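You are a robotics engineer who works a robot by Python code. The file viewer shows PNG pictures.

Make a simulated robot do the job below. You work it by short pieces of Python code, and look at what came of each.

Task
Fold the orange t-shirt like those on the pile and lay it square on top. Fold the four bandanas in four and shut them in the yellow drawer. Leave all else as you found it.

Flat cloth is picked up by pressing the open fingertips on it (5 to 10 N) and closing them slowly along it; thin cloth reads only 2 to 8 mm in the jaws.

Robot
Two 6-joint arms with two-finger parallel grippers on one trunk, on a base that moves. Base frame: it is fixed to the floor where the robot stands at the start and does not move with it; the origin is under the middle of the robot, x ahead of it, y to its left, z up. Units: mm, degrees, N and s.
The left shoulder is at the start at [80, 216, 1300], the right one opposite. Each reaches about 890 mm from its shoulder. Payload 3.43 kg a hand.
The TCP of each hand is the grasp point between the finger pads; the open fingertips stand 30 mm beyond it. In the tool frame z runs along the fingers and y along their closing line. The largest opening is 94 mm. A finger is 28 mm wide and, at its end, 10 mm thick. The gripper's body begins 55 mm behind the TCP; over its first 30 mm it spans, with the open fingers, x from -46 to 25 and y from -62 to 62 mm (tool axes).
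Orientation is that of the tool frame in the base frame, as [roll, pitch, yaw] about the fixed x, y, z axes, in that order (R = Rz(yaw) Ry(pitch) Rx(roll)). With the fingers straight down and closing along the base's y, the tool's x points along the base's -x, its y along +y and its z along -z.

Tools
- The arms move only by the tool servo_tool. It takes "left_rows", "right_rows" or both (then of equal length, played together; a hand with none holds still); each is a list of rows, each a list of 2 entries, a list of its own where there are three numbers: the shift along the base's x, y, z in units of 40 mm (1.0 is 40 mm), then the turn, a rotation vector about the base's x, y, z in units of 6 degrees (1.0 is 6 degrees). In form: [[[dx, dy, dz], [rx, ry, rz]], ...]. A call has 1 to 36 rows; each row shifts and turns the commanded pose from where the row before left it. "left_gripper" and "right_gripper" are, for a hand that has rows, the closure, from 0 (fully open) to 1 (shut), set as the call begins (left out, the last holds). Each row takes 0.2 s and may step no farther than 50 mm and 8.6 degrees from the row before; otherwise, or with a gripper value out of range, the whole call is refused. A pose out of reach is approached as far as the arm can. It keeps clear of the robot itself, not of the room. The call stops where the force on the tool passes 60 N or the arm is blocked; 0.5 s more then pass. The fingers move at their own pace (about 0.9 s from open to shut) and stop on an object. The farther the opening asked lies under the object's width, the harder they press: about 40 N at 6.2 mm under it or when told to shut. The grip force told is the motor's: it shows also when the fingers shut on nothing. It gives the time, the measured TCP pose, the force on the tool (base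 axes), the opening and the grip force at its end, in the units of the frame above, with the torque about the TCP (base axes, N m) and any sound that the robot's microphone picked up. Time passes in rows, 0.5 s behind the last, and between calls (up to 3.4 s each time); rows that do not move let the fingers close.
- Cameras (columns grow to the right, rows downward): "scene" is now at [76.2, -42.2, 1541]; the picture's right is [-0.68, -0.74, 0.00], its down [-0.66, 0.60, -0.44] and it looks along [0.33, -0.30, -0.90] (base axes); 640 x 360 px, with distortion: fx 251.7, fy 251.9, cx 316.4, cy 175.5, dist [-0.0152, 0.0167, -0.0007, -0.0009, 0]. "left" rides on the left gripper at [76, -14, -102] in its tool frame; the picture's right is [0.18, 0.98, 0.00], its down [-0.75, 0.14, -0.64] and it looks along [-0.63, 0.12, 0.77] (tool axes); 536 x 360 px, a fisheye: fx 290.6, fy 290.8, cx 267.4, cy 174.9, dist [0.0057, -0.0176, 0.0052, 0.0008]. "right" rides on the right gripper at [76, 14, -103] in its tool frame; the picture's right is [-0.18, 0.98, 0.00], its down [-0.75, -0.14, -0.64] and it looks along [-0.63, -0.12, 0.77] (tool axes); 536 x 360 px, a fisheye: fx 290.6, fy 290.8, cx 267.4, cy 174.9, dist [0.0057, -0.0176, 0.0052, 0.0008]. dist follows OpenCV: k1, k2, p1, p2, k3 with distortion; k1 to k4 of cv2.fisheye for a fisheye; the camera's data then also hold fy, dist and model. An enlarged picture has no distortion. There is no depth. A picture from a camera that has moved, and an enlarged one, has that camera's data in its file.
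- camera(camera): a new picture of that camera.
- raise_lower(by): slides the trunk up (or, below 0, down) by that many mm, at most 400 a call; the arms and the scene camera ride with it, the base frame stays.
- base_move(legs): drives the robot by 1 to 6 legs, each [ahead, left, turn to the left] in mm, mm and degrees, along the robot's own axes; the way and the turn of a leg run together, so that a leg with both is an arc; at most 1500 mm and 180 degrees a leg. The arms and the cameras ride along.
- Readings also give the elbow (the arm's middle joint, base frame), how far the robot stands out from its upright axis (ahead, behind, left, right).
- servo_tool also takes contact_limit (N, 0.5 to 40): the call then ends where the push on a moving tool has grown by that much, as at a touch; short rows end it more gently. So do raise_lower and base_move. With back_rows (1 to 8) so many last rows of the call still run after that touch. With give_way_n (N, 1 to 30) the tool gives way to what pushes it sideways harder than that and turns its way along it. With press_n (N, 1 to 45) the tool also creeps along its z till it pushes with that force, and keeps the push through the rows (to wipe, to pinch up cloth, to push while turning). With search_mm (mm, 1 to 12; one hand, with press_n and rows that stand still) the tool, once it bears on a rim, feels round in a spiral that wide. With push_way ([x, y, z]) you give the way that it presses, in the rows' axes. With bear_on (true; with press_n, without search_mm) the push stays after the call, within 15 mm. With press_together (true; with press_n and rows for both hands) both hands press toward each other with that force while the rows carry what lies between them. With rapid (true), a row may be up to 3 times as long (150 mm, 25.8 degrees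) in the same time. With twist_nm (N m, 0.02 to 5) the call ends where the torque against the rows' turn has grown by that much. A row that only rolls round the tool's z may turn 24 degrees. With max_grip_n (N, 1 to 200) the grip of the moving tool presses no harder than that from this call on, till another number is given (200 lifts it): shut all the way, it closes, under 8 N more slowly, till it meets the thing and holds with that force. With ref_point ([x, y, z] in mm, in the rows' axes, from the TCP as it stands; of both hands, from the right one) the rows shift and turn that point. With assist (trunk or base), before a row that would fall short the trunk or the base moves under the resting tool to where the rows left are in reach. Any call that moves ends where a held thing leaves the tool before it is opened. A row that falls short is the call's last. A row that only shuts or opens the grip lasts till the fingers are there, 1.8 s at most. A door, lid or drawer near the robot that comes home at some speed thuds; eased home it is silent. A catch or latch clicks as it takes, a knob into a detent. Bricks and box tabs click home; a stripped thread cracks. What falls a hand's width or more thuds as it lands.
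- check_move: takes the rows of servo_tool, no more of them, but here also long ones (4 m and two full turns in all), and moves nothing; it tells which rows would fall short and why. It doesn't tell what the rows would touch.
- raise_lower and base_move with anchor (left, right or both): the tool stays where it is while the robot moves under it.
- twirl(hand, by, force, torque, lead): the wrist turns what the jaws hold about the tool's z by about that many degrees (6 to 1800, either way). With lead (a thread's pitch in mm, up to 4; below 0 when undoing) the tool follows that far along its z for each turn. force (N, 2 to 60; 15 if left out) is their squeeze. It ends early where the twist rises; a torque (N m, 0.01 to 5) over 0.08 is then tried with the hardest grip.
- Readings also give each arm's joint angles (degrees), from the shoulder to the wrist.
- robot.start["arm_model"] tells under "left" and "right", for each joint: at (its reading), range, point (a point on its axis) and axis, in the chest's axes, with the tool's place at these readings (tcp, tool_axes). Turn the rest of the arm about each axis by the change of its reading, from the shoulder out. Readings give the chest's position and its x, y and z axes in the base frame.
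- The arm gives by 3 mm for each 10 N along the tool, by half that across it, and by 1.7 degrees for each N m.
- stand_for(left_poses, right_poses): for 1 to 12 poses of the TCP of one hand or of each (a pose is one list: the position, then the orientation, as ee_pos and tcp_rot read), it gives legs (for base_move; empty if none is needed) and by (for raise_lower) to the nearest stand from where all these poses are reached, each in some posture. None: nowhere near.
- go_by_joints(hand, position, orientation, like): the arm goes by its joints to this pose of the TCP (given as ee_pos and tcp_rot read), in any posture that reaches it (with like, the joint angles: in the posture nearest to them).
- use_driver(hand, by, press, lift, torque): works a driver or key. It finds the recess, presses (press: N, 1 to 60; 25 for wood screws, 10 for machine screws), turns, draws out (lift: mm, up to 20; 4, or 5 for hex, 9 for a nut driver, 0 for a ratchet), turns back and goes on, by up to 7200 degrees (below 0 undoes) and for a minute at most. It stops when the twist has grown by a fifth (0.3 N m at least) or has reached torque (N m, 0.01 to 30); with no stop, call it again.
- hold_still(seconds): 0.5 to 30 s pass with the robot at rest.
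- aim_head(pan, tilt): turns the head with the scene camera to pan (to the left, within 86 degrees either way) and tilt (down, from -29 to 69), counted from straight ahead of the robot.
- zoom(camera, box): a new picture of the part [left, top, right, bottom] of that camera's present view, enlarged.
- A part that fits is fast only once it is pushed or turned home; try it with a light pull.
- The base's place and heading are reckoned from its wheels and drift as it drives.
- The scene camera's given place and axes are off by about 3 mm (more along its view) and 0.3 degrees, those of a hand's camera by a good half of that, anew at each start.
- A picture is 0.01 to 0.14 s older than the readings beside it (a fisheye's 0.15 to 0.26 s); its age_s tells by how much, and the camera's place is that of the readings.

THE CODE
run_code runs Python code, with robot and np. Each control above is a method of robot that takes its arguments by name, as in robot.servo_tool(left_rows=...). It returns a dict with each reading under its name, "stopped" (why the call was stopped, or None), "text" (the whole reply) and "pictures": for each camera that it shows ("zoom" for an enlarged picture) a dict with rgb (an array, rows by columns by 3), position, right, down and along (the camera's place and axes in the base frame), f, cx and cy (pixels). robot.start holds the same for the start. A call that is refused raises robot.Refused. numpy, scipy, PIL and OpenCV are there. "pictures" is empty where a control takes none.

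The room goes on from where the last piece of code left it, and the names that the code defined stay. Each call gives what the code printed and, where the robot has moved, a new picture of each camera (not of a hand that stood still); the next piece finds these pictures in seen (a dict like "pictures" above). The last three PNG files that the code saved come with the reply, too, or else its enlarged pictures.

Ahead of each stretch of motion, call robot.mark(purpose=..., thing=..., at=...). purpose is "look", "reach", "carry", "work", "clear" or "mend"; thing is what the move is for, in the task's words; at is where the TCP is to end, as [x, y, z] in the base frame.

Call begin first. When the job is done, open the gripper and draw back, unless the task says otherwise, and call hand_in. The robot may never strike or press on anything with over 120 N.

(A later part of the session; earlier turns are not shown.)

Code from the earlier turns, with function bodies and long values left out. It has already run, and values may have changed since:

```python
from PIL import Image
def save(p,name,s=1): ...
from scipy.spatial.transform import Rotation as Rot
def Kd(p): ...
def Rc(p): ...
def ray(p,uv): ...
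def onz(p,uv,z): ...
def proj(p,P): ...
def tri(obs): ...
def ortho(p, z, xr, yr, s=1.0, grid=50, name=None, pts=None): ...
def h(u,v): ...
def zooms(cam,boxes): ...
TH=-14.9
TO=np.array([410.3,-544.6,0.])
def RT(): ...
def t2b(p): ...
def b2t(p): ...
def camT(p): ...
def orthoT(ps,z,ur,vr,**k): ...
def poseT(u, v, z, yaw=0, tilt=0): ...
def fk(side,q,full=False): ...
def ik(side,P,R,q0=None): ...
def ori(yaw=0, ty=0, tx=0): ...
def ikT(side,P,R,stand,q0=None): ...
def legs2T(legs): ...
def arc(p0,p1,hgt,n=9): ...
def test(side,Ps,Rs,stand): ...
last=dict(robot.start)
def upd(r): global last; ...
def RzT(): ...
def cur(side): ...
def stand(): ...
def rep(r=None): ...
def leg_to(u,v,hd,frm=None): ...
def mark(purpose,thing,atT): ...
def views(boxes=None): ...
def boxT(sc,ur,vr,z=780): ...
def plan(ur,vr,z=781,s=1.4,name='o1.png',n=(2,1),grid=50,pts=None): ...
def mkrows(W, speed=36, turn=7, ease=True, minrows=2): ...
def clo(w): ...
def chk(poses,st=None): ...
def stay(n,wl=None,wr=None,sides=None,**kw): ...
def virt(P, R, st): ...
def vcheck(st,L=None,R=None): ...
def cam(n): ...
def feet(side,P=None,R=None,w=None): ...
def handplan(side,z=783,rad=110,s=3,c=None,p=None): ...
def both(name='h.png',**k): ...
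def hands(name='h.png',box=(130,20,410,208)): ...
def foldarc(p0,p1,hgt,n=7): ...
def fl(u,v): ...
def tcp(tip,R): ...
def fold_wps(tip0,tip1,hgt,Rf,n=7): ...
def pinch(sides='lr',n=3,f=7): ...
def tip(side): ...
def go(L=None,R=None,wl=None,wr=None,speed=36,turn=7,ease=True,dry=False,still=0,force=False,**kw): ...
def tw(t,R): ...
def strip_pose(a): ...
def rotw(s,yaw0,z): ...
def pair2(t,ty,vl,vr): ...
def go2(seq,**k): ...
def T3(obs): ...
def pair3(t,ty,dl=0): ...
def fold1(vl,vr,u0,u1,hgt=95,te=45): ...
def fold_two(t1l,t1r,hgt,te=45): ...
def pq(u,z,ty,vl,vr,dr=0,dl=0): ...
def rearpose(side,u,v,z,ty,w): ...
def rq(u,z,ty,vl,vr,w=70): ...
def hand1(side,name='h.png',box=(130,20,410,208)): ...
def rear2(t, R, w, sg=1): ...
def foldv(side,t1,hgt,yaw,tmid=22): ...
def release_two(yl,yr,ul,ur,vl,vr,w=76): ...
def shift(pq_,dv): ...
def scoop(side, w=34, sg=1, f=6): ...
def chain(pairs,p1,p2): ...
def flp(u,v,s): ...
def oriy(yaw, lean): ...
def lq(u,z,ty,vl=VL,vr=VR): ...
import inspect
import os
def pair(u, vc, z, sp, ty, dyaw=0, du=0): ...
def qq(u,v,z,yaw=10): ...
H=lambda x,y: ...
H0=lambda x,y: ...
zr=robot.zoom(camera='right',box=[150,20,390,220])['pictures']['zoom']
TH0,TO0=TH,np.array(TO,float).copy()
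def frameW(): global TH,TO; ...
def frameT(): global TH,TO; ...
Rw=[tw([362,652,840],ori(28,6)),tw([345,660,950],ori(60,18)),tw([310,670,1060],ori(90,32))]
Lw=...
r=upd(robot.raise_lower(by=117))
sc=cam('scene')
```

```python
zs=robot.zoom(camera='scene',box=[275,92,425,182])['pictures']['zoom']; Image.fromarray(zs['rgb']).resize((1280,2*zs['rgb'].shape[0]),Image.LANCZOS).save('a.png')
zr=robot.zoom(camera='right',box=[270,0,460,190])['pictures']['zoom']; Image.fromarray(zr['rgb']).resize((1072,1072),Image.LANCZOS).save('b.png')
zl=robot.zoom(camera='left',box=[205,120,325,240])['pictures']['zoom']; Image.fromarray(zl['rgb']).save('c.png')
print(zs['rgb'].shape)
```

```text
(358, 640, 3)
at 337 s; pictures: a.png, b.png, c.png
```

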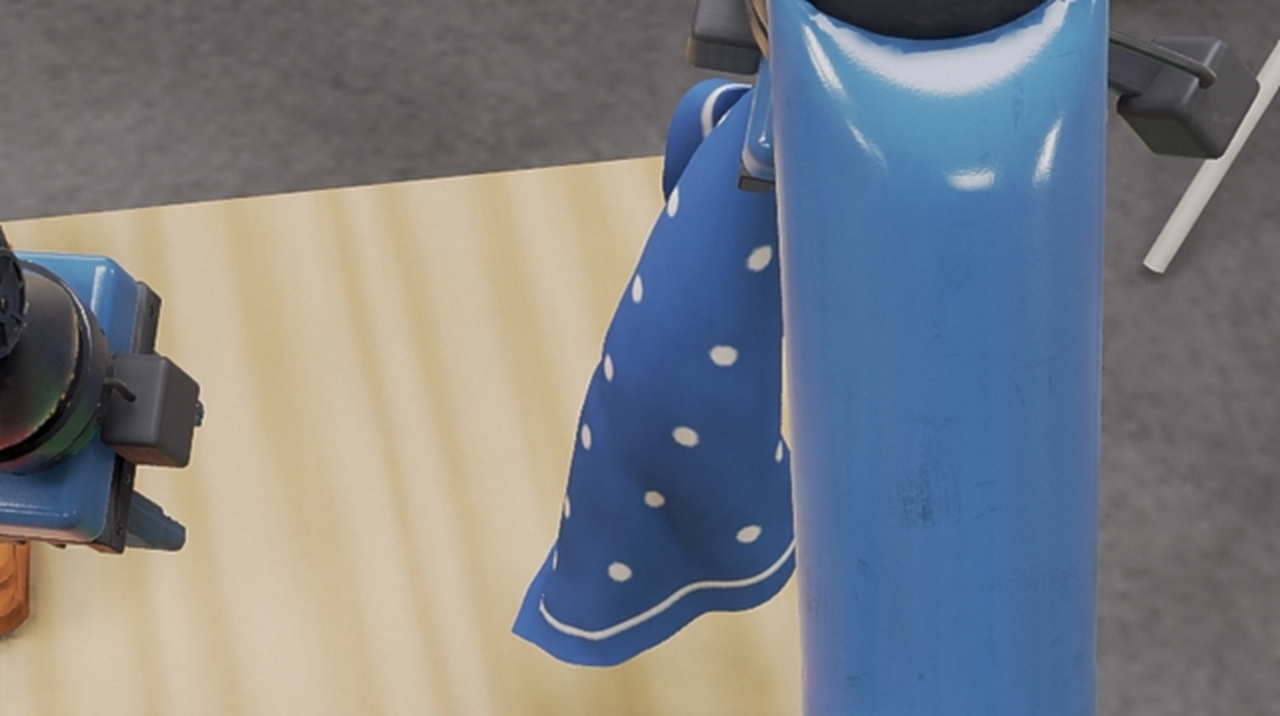

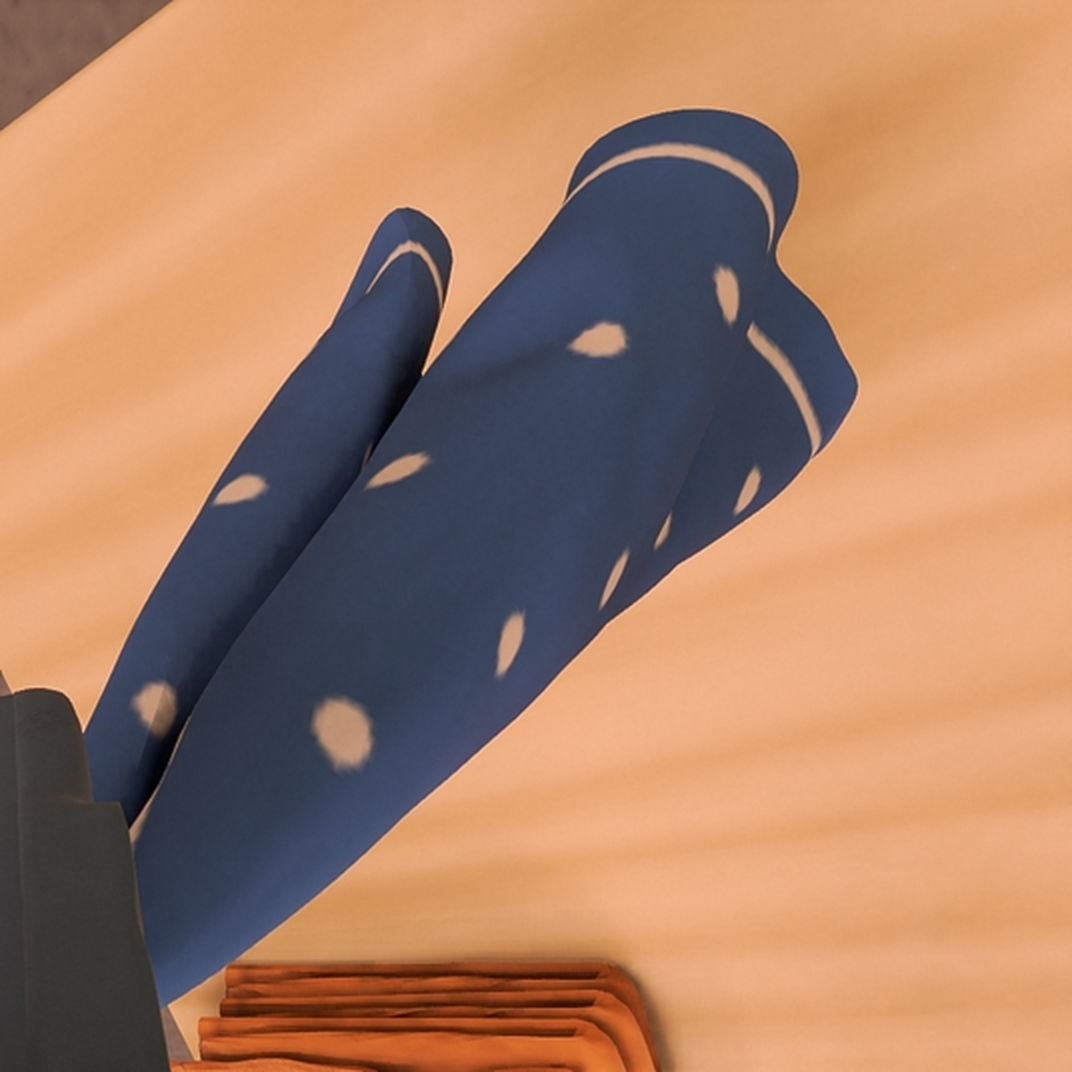

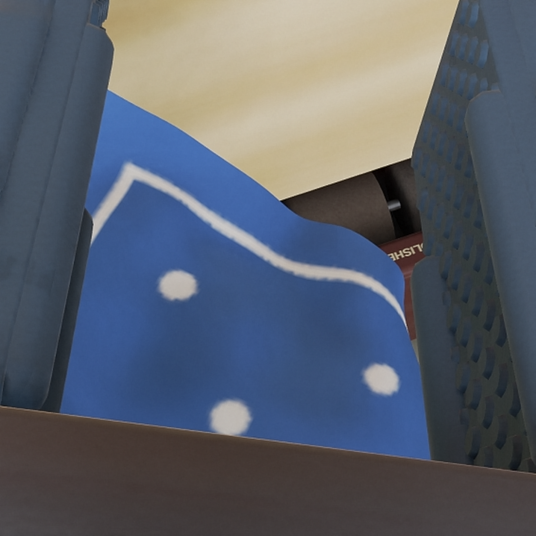

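```python
Rw=[tw([285,705,1177],ori(35,32)),tw([260,745,1175],ori(-25,34))]
Lw=[tw([205,920,1000],ori(-80,22,-12)),tw([180,945,990],ori(-70,24,-14))]
mark('work','blue bandana',Rw[-1][0])
go(L=Lw,R=Rw,speed=30,turn=8,still=4)
```

```text
l P=[ 168.   951.  1016.9] z=[0.41, -0.22, -0.88] y=[0.86, 0.43, 0.29] F=[ 0.1 -0.3  0.8] w=39.7 g=0 q=[16, -5, 0, 124, 19, -98, -76]
r P=[ 243.6  745.8 1201. ] z=[0.56, -0.0, -0.83] y=[0.36, 0.91, 0.23] F=[-0.1  1.2 -1.2] w=6.1 g=22 q=[-38, 29, 0, 114, -22, -114, 49]
stand [-287.1  698.2    0.  1436.9] t=340.7
  left joints allow a turn about the tool's z of: [90.0, -240.0] | right joints allow a turn about the tool's z of: [120.0, -220.0]
at 341 s; pictures: scene, right, left
```

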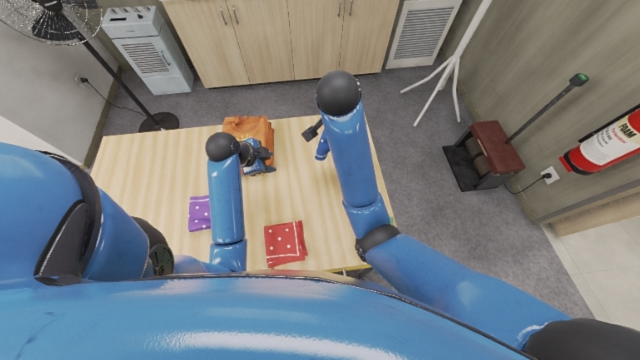

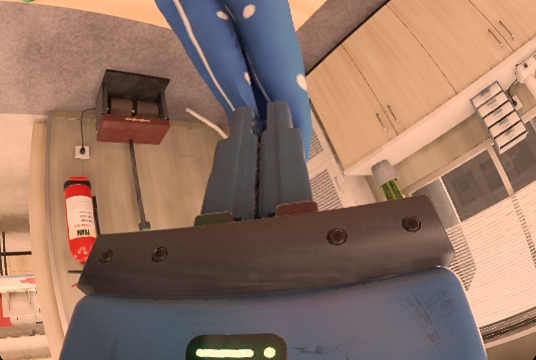

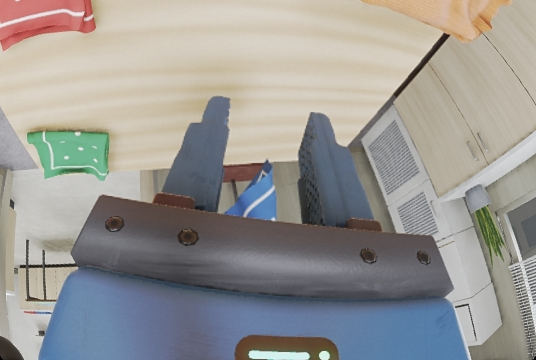

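```python
zs=robot.zoom(camera='scene',box=[275,115,365,168])['pictures']['zoom']; Image.fromarray(zs['rgb']).save('a.png')
zr=robot.zoom(camera='right',box=[140,0,330,190])['pictures']['zoom']; Image.fromarray(zr['rgb']).resize((1072,1072),Image.LANCZOS).save('b.png')
zl=robot.zoom(camera='left',box=[205,130,305,230])['pictures']['zoom']; Image.fromarray(zl['rgb']).save('c.png')
print(camT(zs)['position'],camT(zr)['position'],camT(zl)['position'])
```

```text
[-194.1  711.5 1680.3] [ 134.4  790.8 1250.9] [  89.1 1034.3 1076. ]
at 344 s; pictures: a.png, b.png, c.png
```

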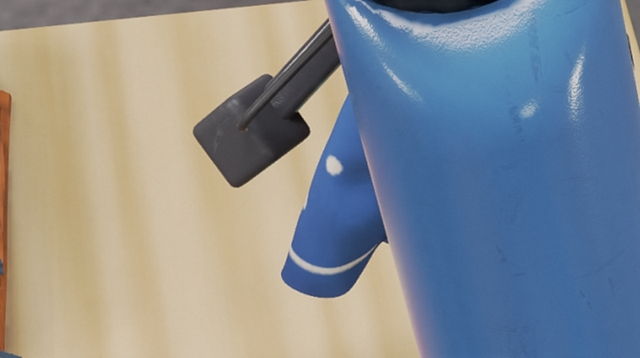

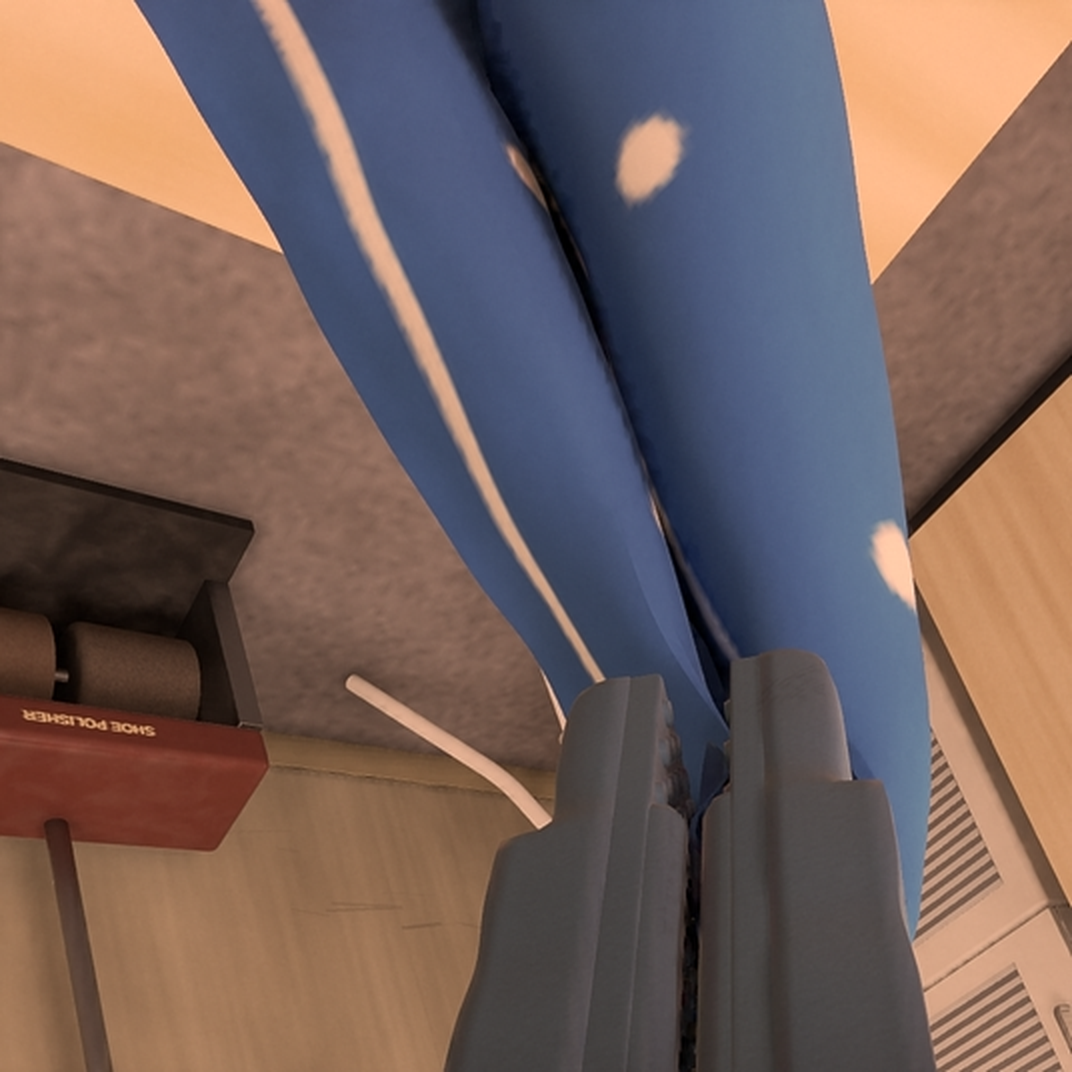

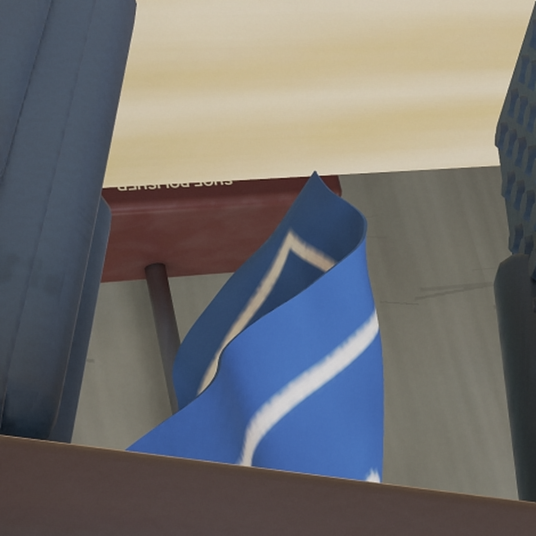

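```python
Rw=[tw([288,660,1168],ori(30,32,4)),tw([305,590,1138],ori(68,28,12)),tw([296,622,1075],ori(76,22,16)),tw([276,700,985],ori(82,14,22)),tw([252,795,895],ori(88,6,28)),tw([228,882,828],ori(92,2,30))]
L0=cur('left'); L1=tw([165,1070,990],ori(-75,22,-16))
Lw=[L0,L0,L0,((L0[0]+L1[0])/2,L1[1]),L1,L1]
go(L=Lw,R=Rw,dry=True)
```

```text
N 26 model {'left': (np.float64(0.0), 17, 27, [16.0, -5.0, 0.0, 115.0, 19.0, -108.0, -98.0], [37.0, 4.0, 0.0, 124.0, 27.0, -98.0, -76.0]), 'right': (np.float64(0.0), 9, 27, [-38.0, 17.0, 0.0, 47.0, -22.0, -114.0, -68.0], [-9.0, 30.0, 0.0, 120.0, 27.0, -60.0, 49.0])}
every row is in reach
at 344 s; pictures: scene
```

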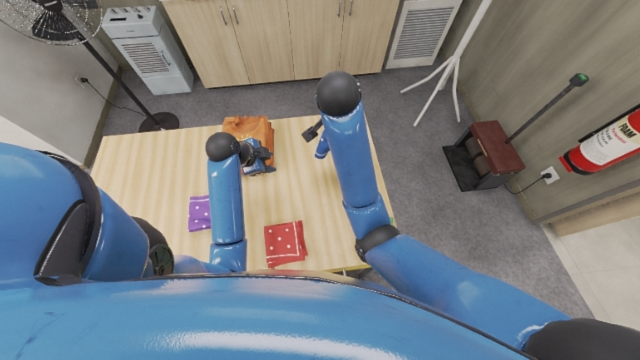

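```python
mark('work','blue bandana',Rw[-1][0])
go(R=Rw,speed=32,turn=8,still=1)
plan((100,460),(480,980),785,1.8,'o1.png')
```

```text
l P=[ 168.   951.1 1016.9] z=[0.41, -0.22, -0.88] y=[0.86, 0.43, 0.29] F=[-0.1 -0.3  0.8] w=39.7 g=0 q=[16, -5, 0, 124, 19, -98, -76]
r P=[225.9 866.8 853.5] z=[0.04, 0.5, -0.87] y=[-1.0, -0.01, -0.05] F=[-0.5  1.   1.1] w=6.1 g=21 q=[-34, 29, 0, 48, 27, -60, -68]
stand [-287.1  698.2    0.  1436.9] t=349.7
  right joints allow a turn about the tool's z of: [240.0, -100.0]
at 350 s; pictures: scene, right, o1.png
```

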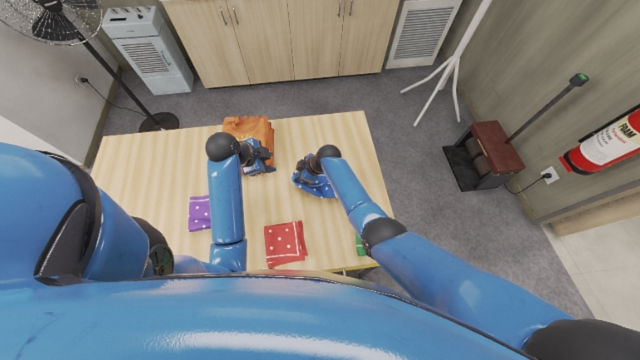

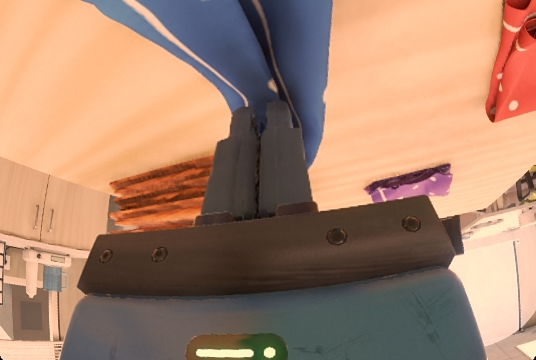

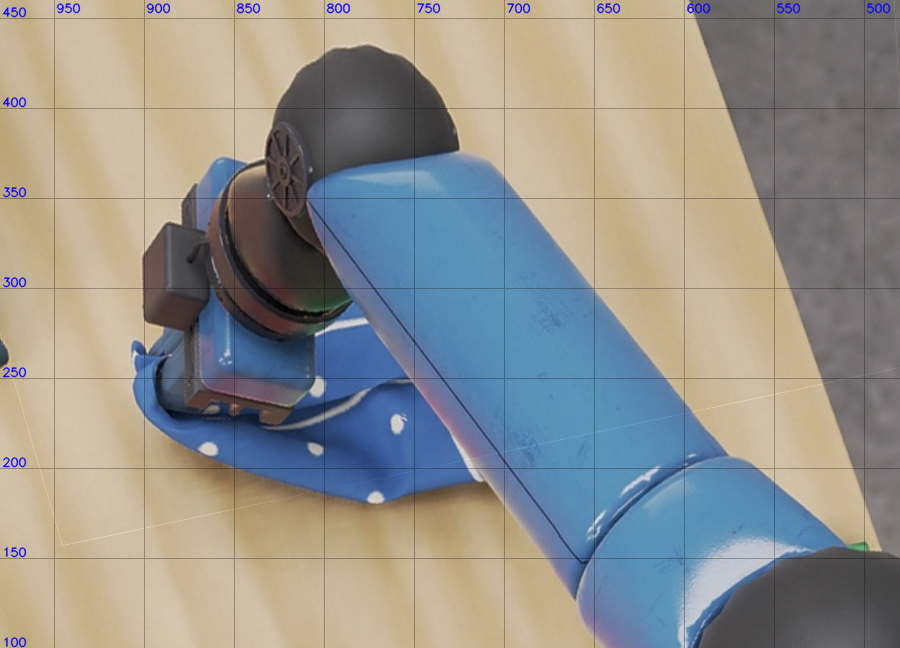

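```python
mark('clear','blue bandana',tcp([226,890,822],ori(92,2,20)))
go(R=[tw([226,890,822],ori(92,2,20))],wr=66,speed=10,turn=5,ease=False,still=2,max_grip_n=200)
zr=robot.zoom(camera='right',box=[140,0,380,240])['pictures']['zoom']; Image.fromarray(zr['rgb']).save('b.png')
zs=robot.zoom(camera='scene',box=[265,150,355,203])['pictures']['zoom']; Image.fromarray(zs['rgb']).save('a.png')
zl=robot.camera(camera='left')['pictures']['left']; Image.fromarray(zl['rgb']).save('c.png')
```

```text
l P=[ 167.8  951.6 1016.8] z=[0.41, -0.22, -0.88] y=[0.86, 0.43, 0.29] F=[ 0.7 -0.5 -0.3] w=39.7 g=0 q=[16, -5, 0, 124, 19, -98, -76]
r P=[225.1 879.5 850. ] z=[0.03, 0.35, -0.94] y=[-1.0, -0.02, -0.03] F=[-0.6  2.5 -0.1] w=66.2 g=0 q=[-37, 36, 0, 38, 17, -62, -61]
stand [-287.1  698.2    0.  1436.9] t=351.7
  right joints allow a turn about the tool's z of: [230.0, -110.0]
at 352 s; pictures: scene, right, b.png, a.png, c.png
```

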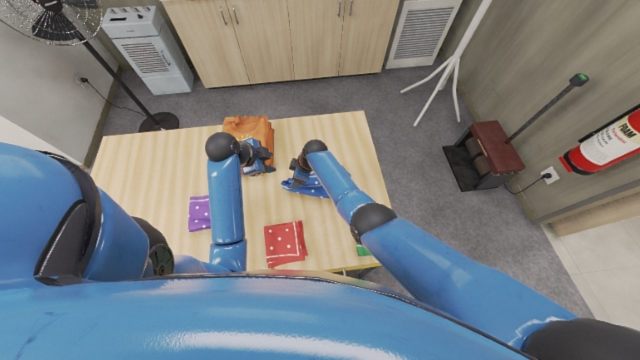

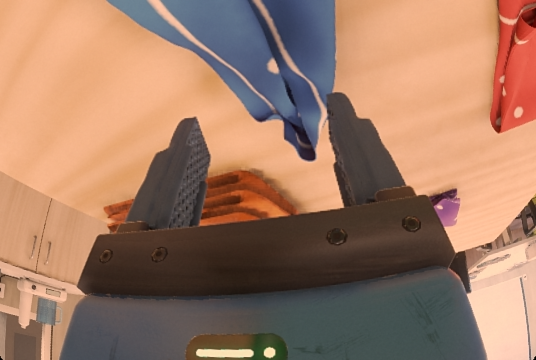

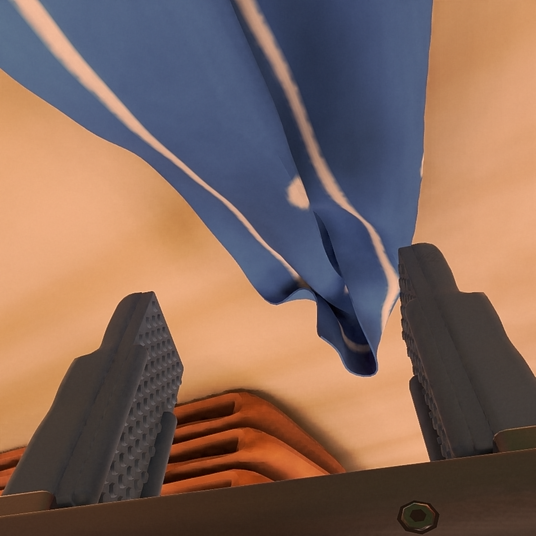

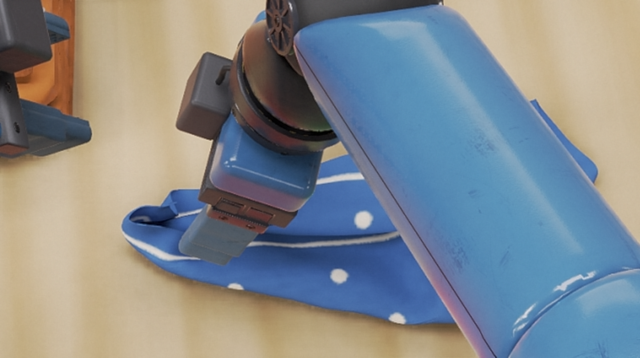

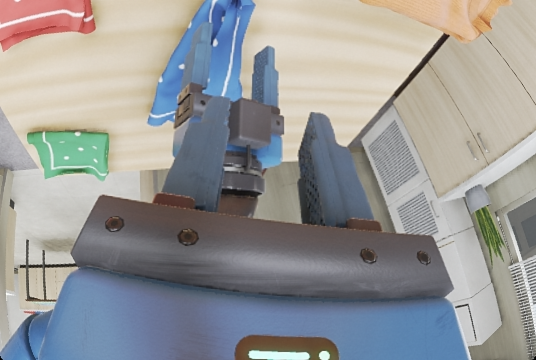

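```python
def onz(p,uv,z):
    q=camT(p); r=ray(q,uv)[0]; return (q['position']+r*(z-q['position'][2])/r[2]).round(1)
for uv in[(535,100),(598,178),(123,222),(172,192),(330,160),(400,322)]: print(uv,onz(zs,uv,783))
print('C',T3([(zs,(123,222)),(zr,(368,376))]))
print('F?',onz(zl,(148,124),782))
zl2=robot.zoom(camera='left',box=[130,0,290,160])['pictures']['zoom']; Image.fromarray(zl2['rgb']).resize((900,900)).save('c.png')
```

```text
(535, 100) [344.  718.4 783. ]
(598, 178) [298.5 673.  783. ]
(123, 222) [211.4 942.1 783. ]
(172, 192) [236.6 919.1 783. ]
(330, 160) [277.2 832.  783. ]
(400, 322) [182.8 770.1 783. ]
[200.6 935.4 815.8] [3.9, 3.9]
C [200.6 935.4 815.8]
F? [197.9 671.  782. ]
at 352 s; pictures: c.png
```

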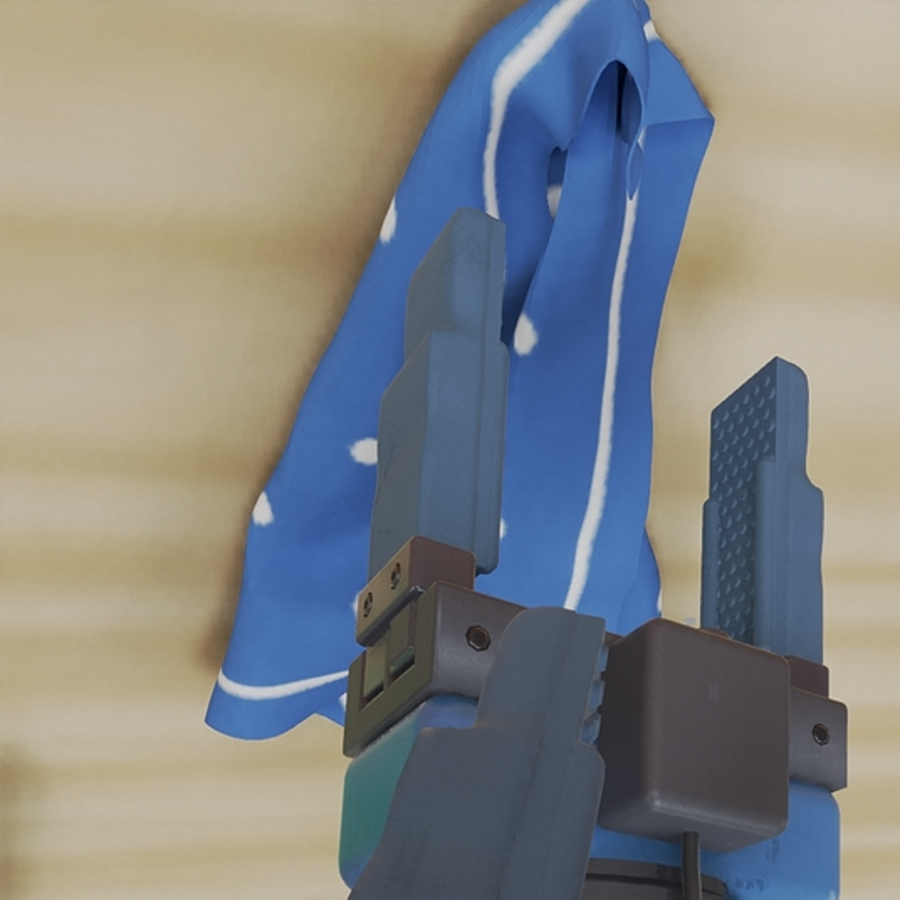

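```python
Rw=[tw([232,865,865],ori(96,3,14)),tw([280,770,880],ori(108,5,5)),tw([315,700,850],ori(116,4,0))]
L0=cur('left')
Lw=[L0,tw([190,940,940],ori(-72,14,-8)),tw([205,925,855],ori(-74,5,0))]
mark('reach','blue bandana',Rw[-1][0])
go(L=Lw,R=Rw,wl=28,wr=28,speed=34,turn=7)
plan((120,440),(560,1020),785,1.8,'o1.png')
both(z=783,rad=100,s=3); os.remove('/tmp/_t.png')
```

```text
l P=[201.6 924.9 885. ] z=[0.09, -0.0, -1.0] y=[0.96, 0.28, 0.09] F=[-0.7 -0.7 -2. ] w=27.7 g=0 q=[2, 5, 0, 93, 0, -93, -76]
r P=[312.8 700.  880.3] z=[0.07, 0.0, -1.0] y=[-0.9, -0.44, -0.07] F=[ 0.1  1.6 -0.3] w=28.3 g=0 q=[-23, 35, 0, 47, -2, -79, -93]
stand [-287.3  698.1    0.  1436.9] t=353.9
  left joints allow a turn about the tool's z of: [90.0, -240.0] | right joints allow a turn about the tool's z of: [260.0, -80.0]
at 354 s; pictures: scene, right, left, o1.png, h.png
```

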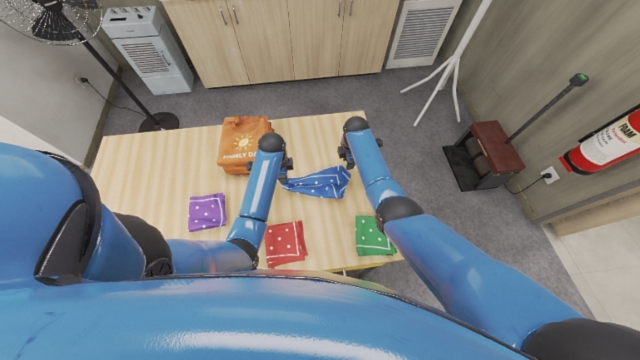

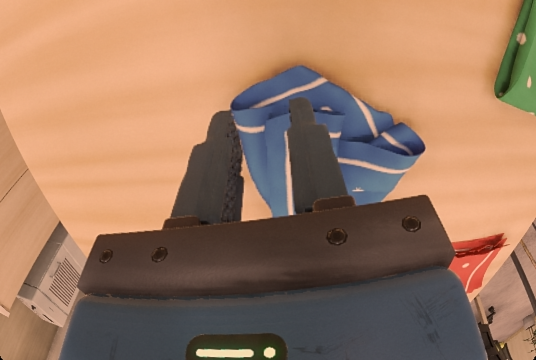

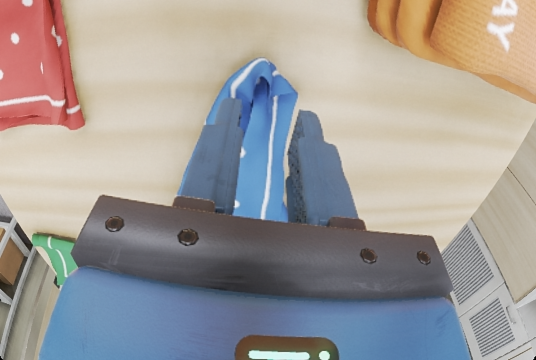

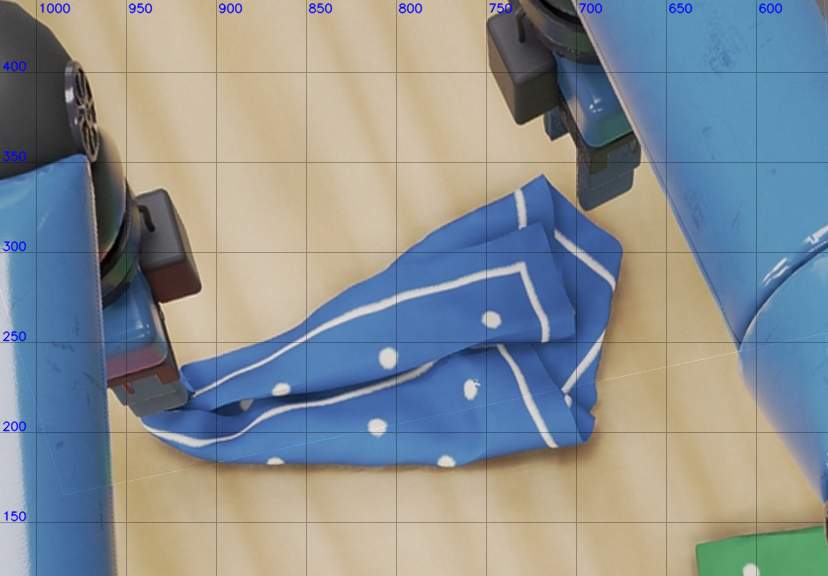

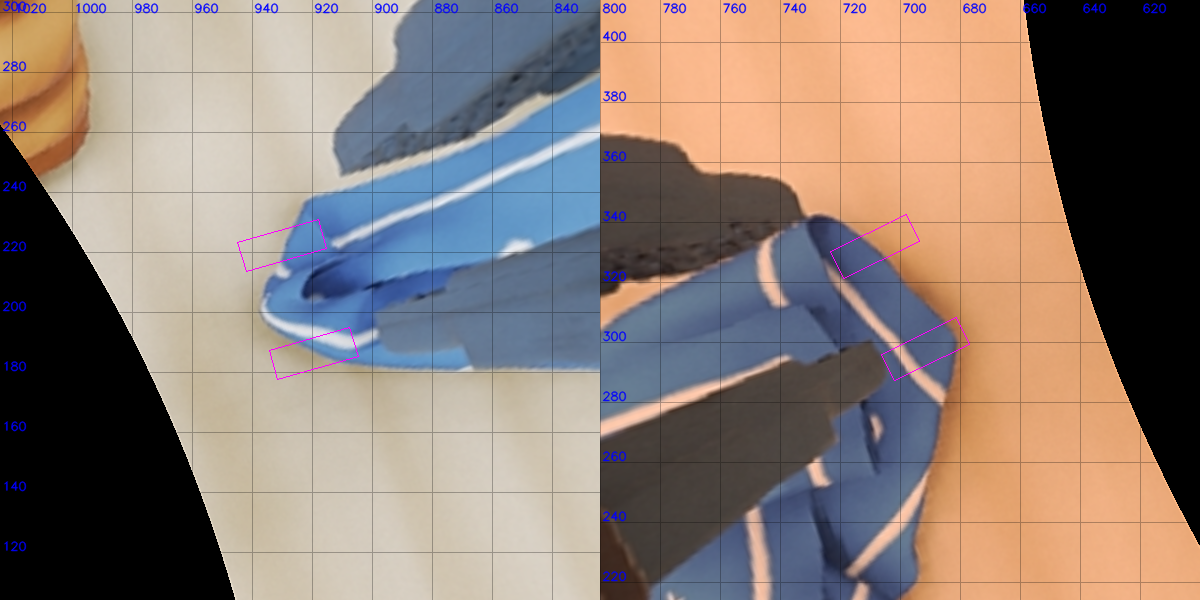

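```python
zr=robot.zoom(camera='right',box=[210,40,430,220])['pictures']['zoom']; Image.fromarray(zr['rgb']).resize((1072,2*zr['rgb'].shape[0]),Image.LANCZOS).save('b.png')
zl=robot.zoom(camera='left',box=[205,45,315,155])['pictures']['zoom']; Image.fromarray(zl['rgb']).resize((1072,1072),Image.LANCZOS).save('c.png')
zs=robot.zoom(camera='scene',box=[270,157,360,208])['pictures']['zoom']; Image.fromarray(zs['rgb']).resize((1280,716),Image.LANCZOS).save('a.png')
print(zr['rgb'].shape,zs['rgb'].shape)
```

```text
(536, 536, 3) (358, 640, 3)
at 354 s; pictures: b.png, c.png, a.png
```

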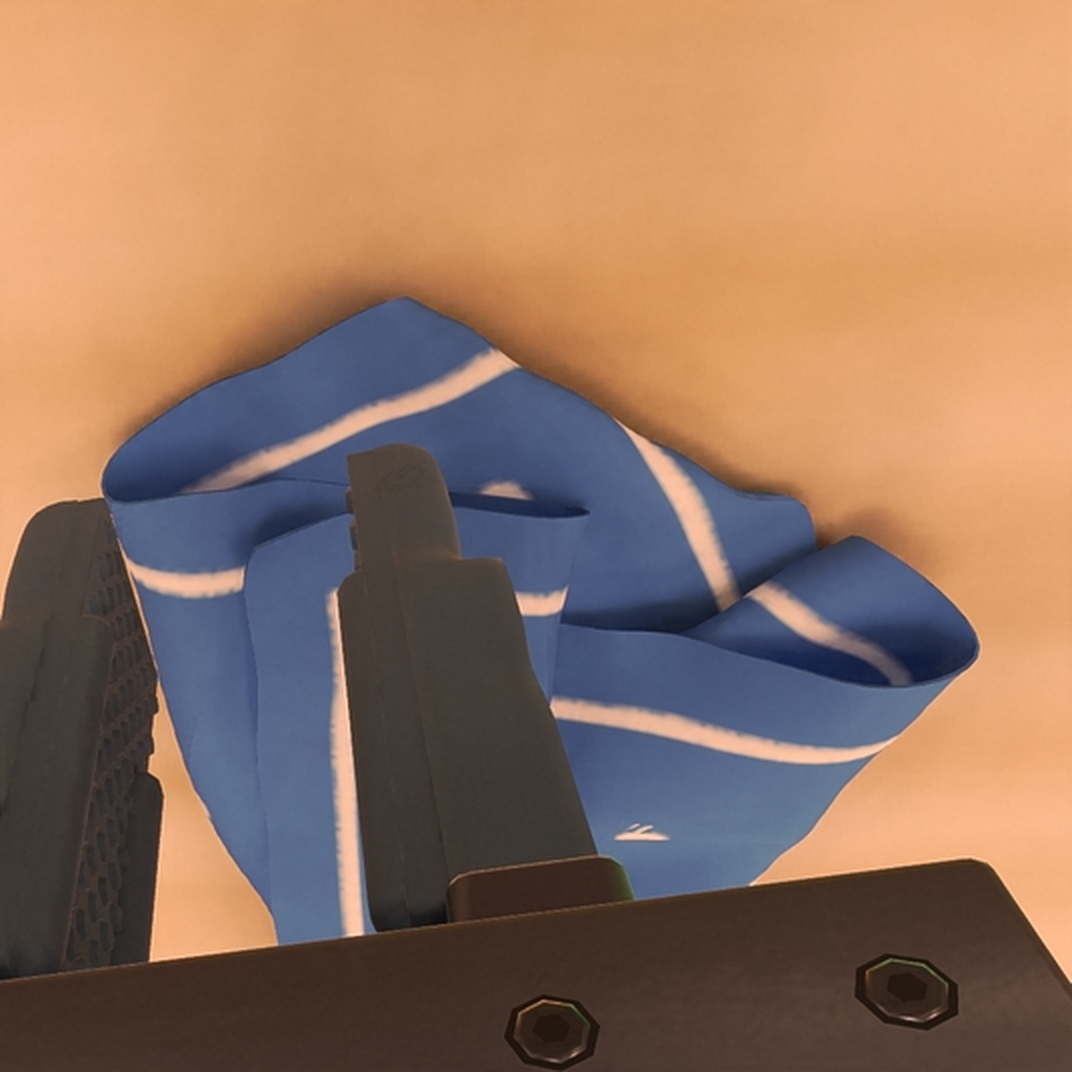

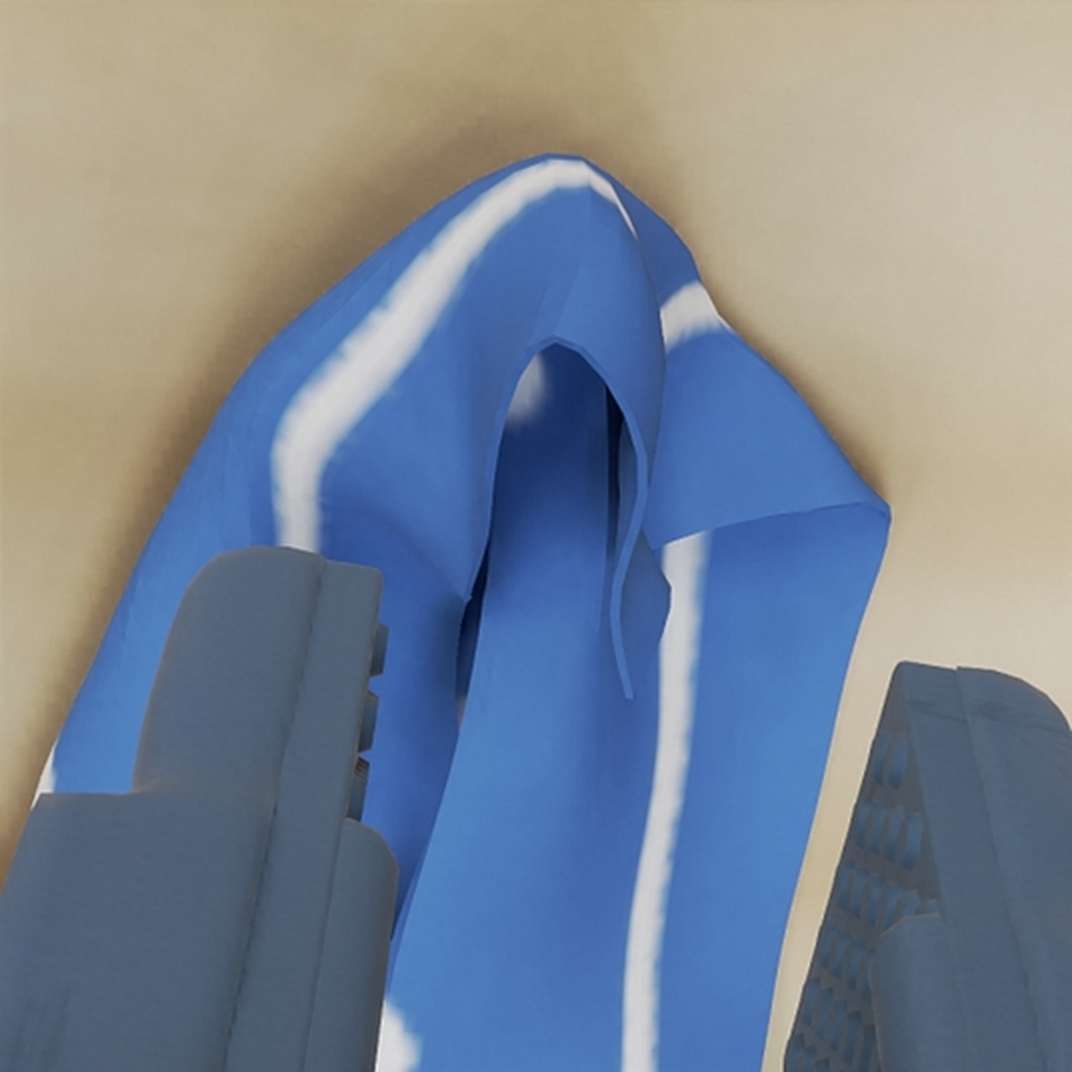

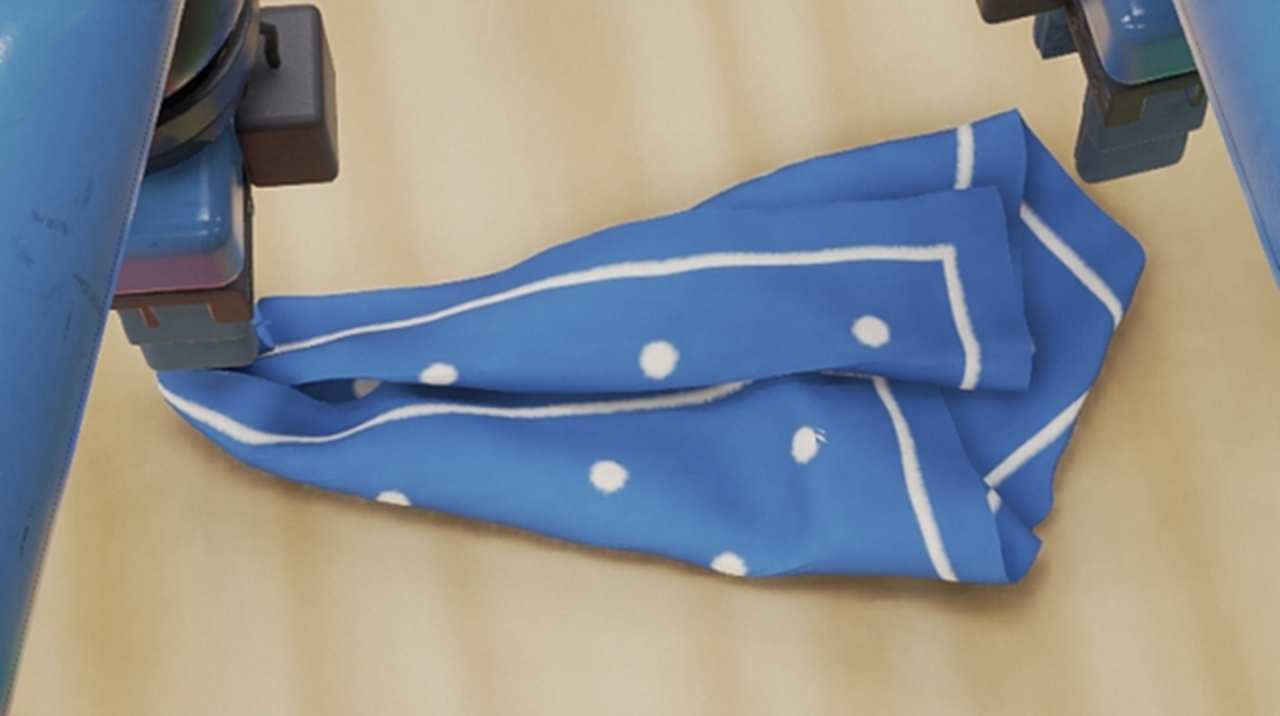

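```python
K=lambda x,y:(x*536/900-.2,y*536/900-.2)
print(camT(zl)['position'],camT(zl2)['position'])
for n,a,b in[('tip',(629,697),(632,197)),('arch',(555,341),(617,62)),('kinkN',(469,597),(562,148)),('foldfar',(889,513),(714,120)),('whiteN',(290,430),(502,80)),('whiteF',(695,305),(650,28))]:
    print(n); T3([(zl,H(*a)),(zl2,K(*b))])
for n,a,b in[('Ewhite',(951,249),(333,594)),('E',(996,186),(252,549)),('Eside',(1028,388),(586,513)),('Ewhite2',(970,386),(563,601)),('farfold',(1018,110),(104,480))]:
    print(n); T3([(zs,H(*a)),(zr,H(*b))])
```

```text
[157.4 994.4 984. ] [  88.9 1034.7 1075.9]
tip
[213.4 914.5 819.7] [0.2, 0.2]
arch
[195.5 937.7 824.8] [0.5, 0.5]
kinkN
[204.8 906.9 798.6] [0.4, 0.4]
foldfar
[235.2 924.2 790.1] [0.2, 0.2]
whiteN
[185.8 915.9 804.2] [0.8, 0.8]
whiteF
[211.5 934.  793.4] [0.1, 0.1]
Ewhite
[293.5 731.9 788.6] [3.3, 3.3]
E
[311.2 722.4 798.1] [3.2, 3.2]
Eside
[255.4 703.7 785.4] [3.3, 3.3]
Ewhite2
[252.1 720.1 787.5] [3.9, 3.9]
farfold
[339.1 719.8 794.8] [2.6, 2.6]
at 354 s; pictures: none, as the robot has not moved
```

```python
for a,z in[((629,697),819.7),((615,610),821),((640,520),822.5),((640,450),824),((610,385),824.8),((555,341),824.8),((510,390),820),((492,480),811),((483,560),803),((469,597),798.6),((668,610),805),((655,548),797)]:
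    print(a,onz(zl,H(*a),z))
def proj(p,X):
    q=camT(p); d=np.array(X,float)-q['position']; return np.c_[q['cx']+q['f']*(d@q['right'])/(d@q['along']),q['cy']+q['f']*(d@q['down'])/(d@q['along'])]
print({k:zl[k] for k in zl if k!='rgb'})
a=handplan('right',z=793,rad=60,s=5,c=[295,730]); Image.fromarray(a).save('h.png'); os.remove('/tmp/_t.png')
```

```text
(629, 697) [213.3 914.8 819.7]
(615, 610) [208.8 921.2 821. ]
(640, 520) [206.8 928.6 822.5]
(640, 450) [204.1 933.6 824. ]
(610, 385) [200.1 937.1 824.8]
(555, 341) [195.6 938.2 824.8]
(510, 390) [195.5 932.2 820. ]
(492, 480) [199.2 922.2 811. ]
(483, 560) [203.3 912.7 803. ]
(469, 597) [204.7 907.4 798.6]
(668, 610) [217.6 915.7 805. ]
(655, 548) [216.8 916.6 797. ]
{'position': array([ 828.6, -168.4,  984. ]), 'right': array([ 1. , -0.1,  0.1]), 'down': array([-0.2, -0.7,  0.7]), 'along': array([-0. , -0.7, -0.7]), 'f': 1280.7, 'cx': 304.2, 'cy': 623.5, 'age_s': 0.217}
at 354 s; pictures: h.png
```

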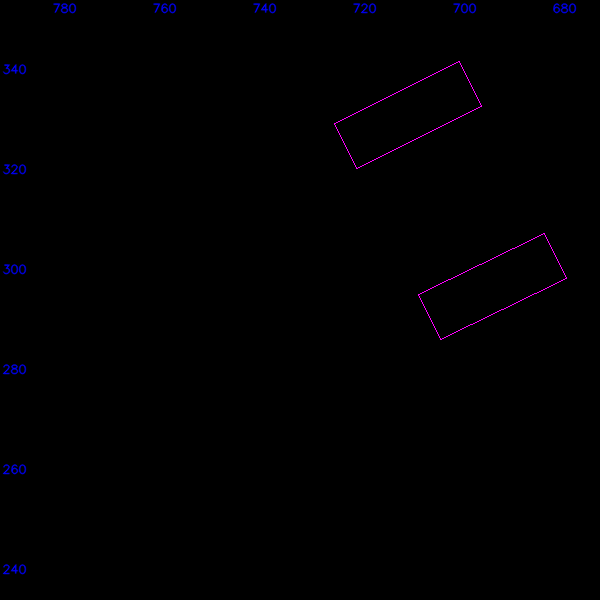

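```python
import linecache,re
projz=proj
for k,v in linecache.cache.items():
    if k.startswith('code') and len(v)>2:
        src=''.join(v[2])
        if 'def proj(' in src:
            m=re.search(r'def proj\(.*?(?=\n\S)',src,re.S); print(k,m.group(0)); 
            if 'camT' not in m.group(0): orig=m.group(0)
exec(orig)
a=handplan('right',z=793,rad=60,s=5,c=[295,730]); Image.fromarray(a).save('h.png'); os.remove('/tmp/_t.png')
```

```text
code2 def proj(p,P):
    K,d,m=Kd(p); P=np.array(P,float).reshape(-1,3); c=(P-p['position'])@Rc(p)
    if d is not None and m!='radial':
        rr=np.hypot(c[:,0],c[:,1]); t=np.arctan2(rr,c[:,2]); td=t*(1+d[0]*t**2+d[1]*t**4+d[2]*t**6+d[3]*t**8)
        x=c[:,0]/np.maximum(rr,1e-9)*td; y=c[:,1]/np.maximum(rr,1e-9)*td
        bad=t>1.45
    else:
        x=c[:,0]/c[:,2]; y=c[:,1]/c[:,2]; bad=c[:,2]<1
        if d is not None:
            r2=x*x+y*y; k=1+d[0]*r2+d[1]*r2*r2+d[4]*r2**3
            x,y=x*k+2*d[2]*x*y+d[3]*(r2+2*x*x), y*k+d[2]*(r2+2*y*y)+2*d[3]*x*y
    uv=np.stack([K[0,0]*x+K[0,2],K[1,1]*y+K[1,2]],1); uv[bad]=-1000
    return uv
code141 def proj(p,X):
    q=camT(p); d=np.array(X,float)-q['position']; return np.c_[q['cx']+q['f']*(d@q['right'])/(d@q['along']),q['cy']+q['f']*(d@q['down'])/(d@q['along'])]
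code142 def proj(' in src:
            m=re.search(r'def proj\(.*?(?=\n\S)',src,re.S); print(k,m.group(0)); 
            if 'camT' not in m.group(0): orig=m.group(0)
at 354 s; pictures: h.png
```

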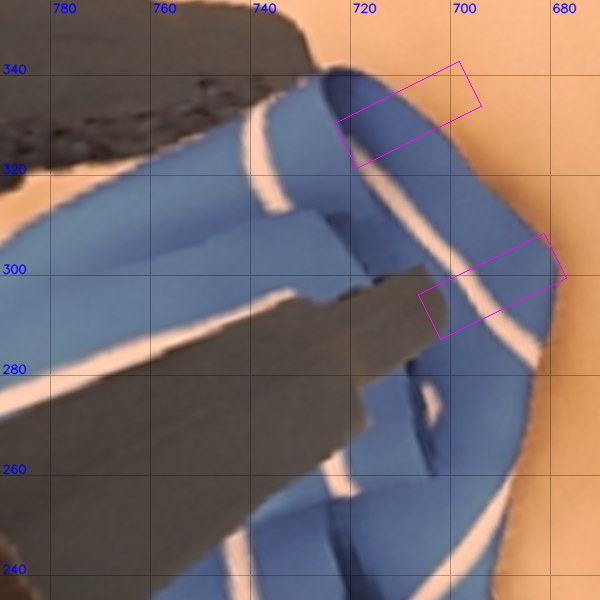

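```python
mark('reach','blue bandana',tcp([215.3,921.5,802],ori(-65)))
go(L=[tw([215.3,921.5,829],ori(-65))],R=[tw([283.6,734.4,805],ori(110))],wl=18,wr=24,speed=20)
zl=robot.zoom(camera='left',box=[205,45,335,175])['pictures']['zoom']; Image.fromarray(zl['rgb']).resize((900,900),Image.LANCZOS).save('c.png')
a=handplan('right',z=793,rad=60,s=5); Image.fromarray(a).save('h.png'); os.remove('/tmp/_t.png')
```

```text
l P=[215.7 921.3 859.3] z=[-0.0, 0.0, -1.0] y=[0.91, 0.42, -0.0] F=[ 0.7 -0.3 -0.9] w=17.8 g=0 q=[1, 11, 0, 82, 0, -93, -66]
r P=[283.3 735.4 834.6] z=[0.0, -0.0, -1.0] y=[-0.94, -0.34, 0.0] F=[ 0.   0.5 -0.1] w=24.3 g=0 q=[-27, 43, 0, 25, 0, -68, -83]
stand [-287.1  698.2    0.  1436.9] t=355.4
  left joints allow a turn about the tool's z of: [100.0, -230.0] | right joints allow a turn about the tool's z of: [250.0, -90.0]
at 355 s; pictures: scene, right, left, c.png, h.png
```

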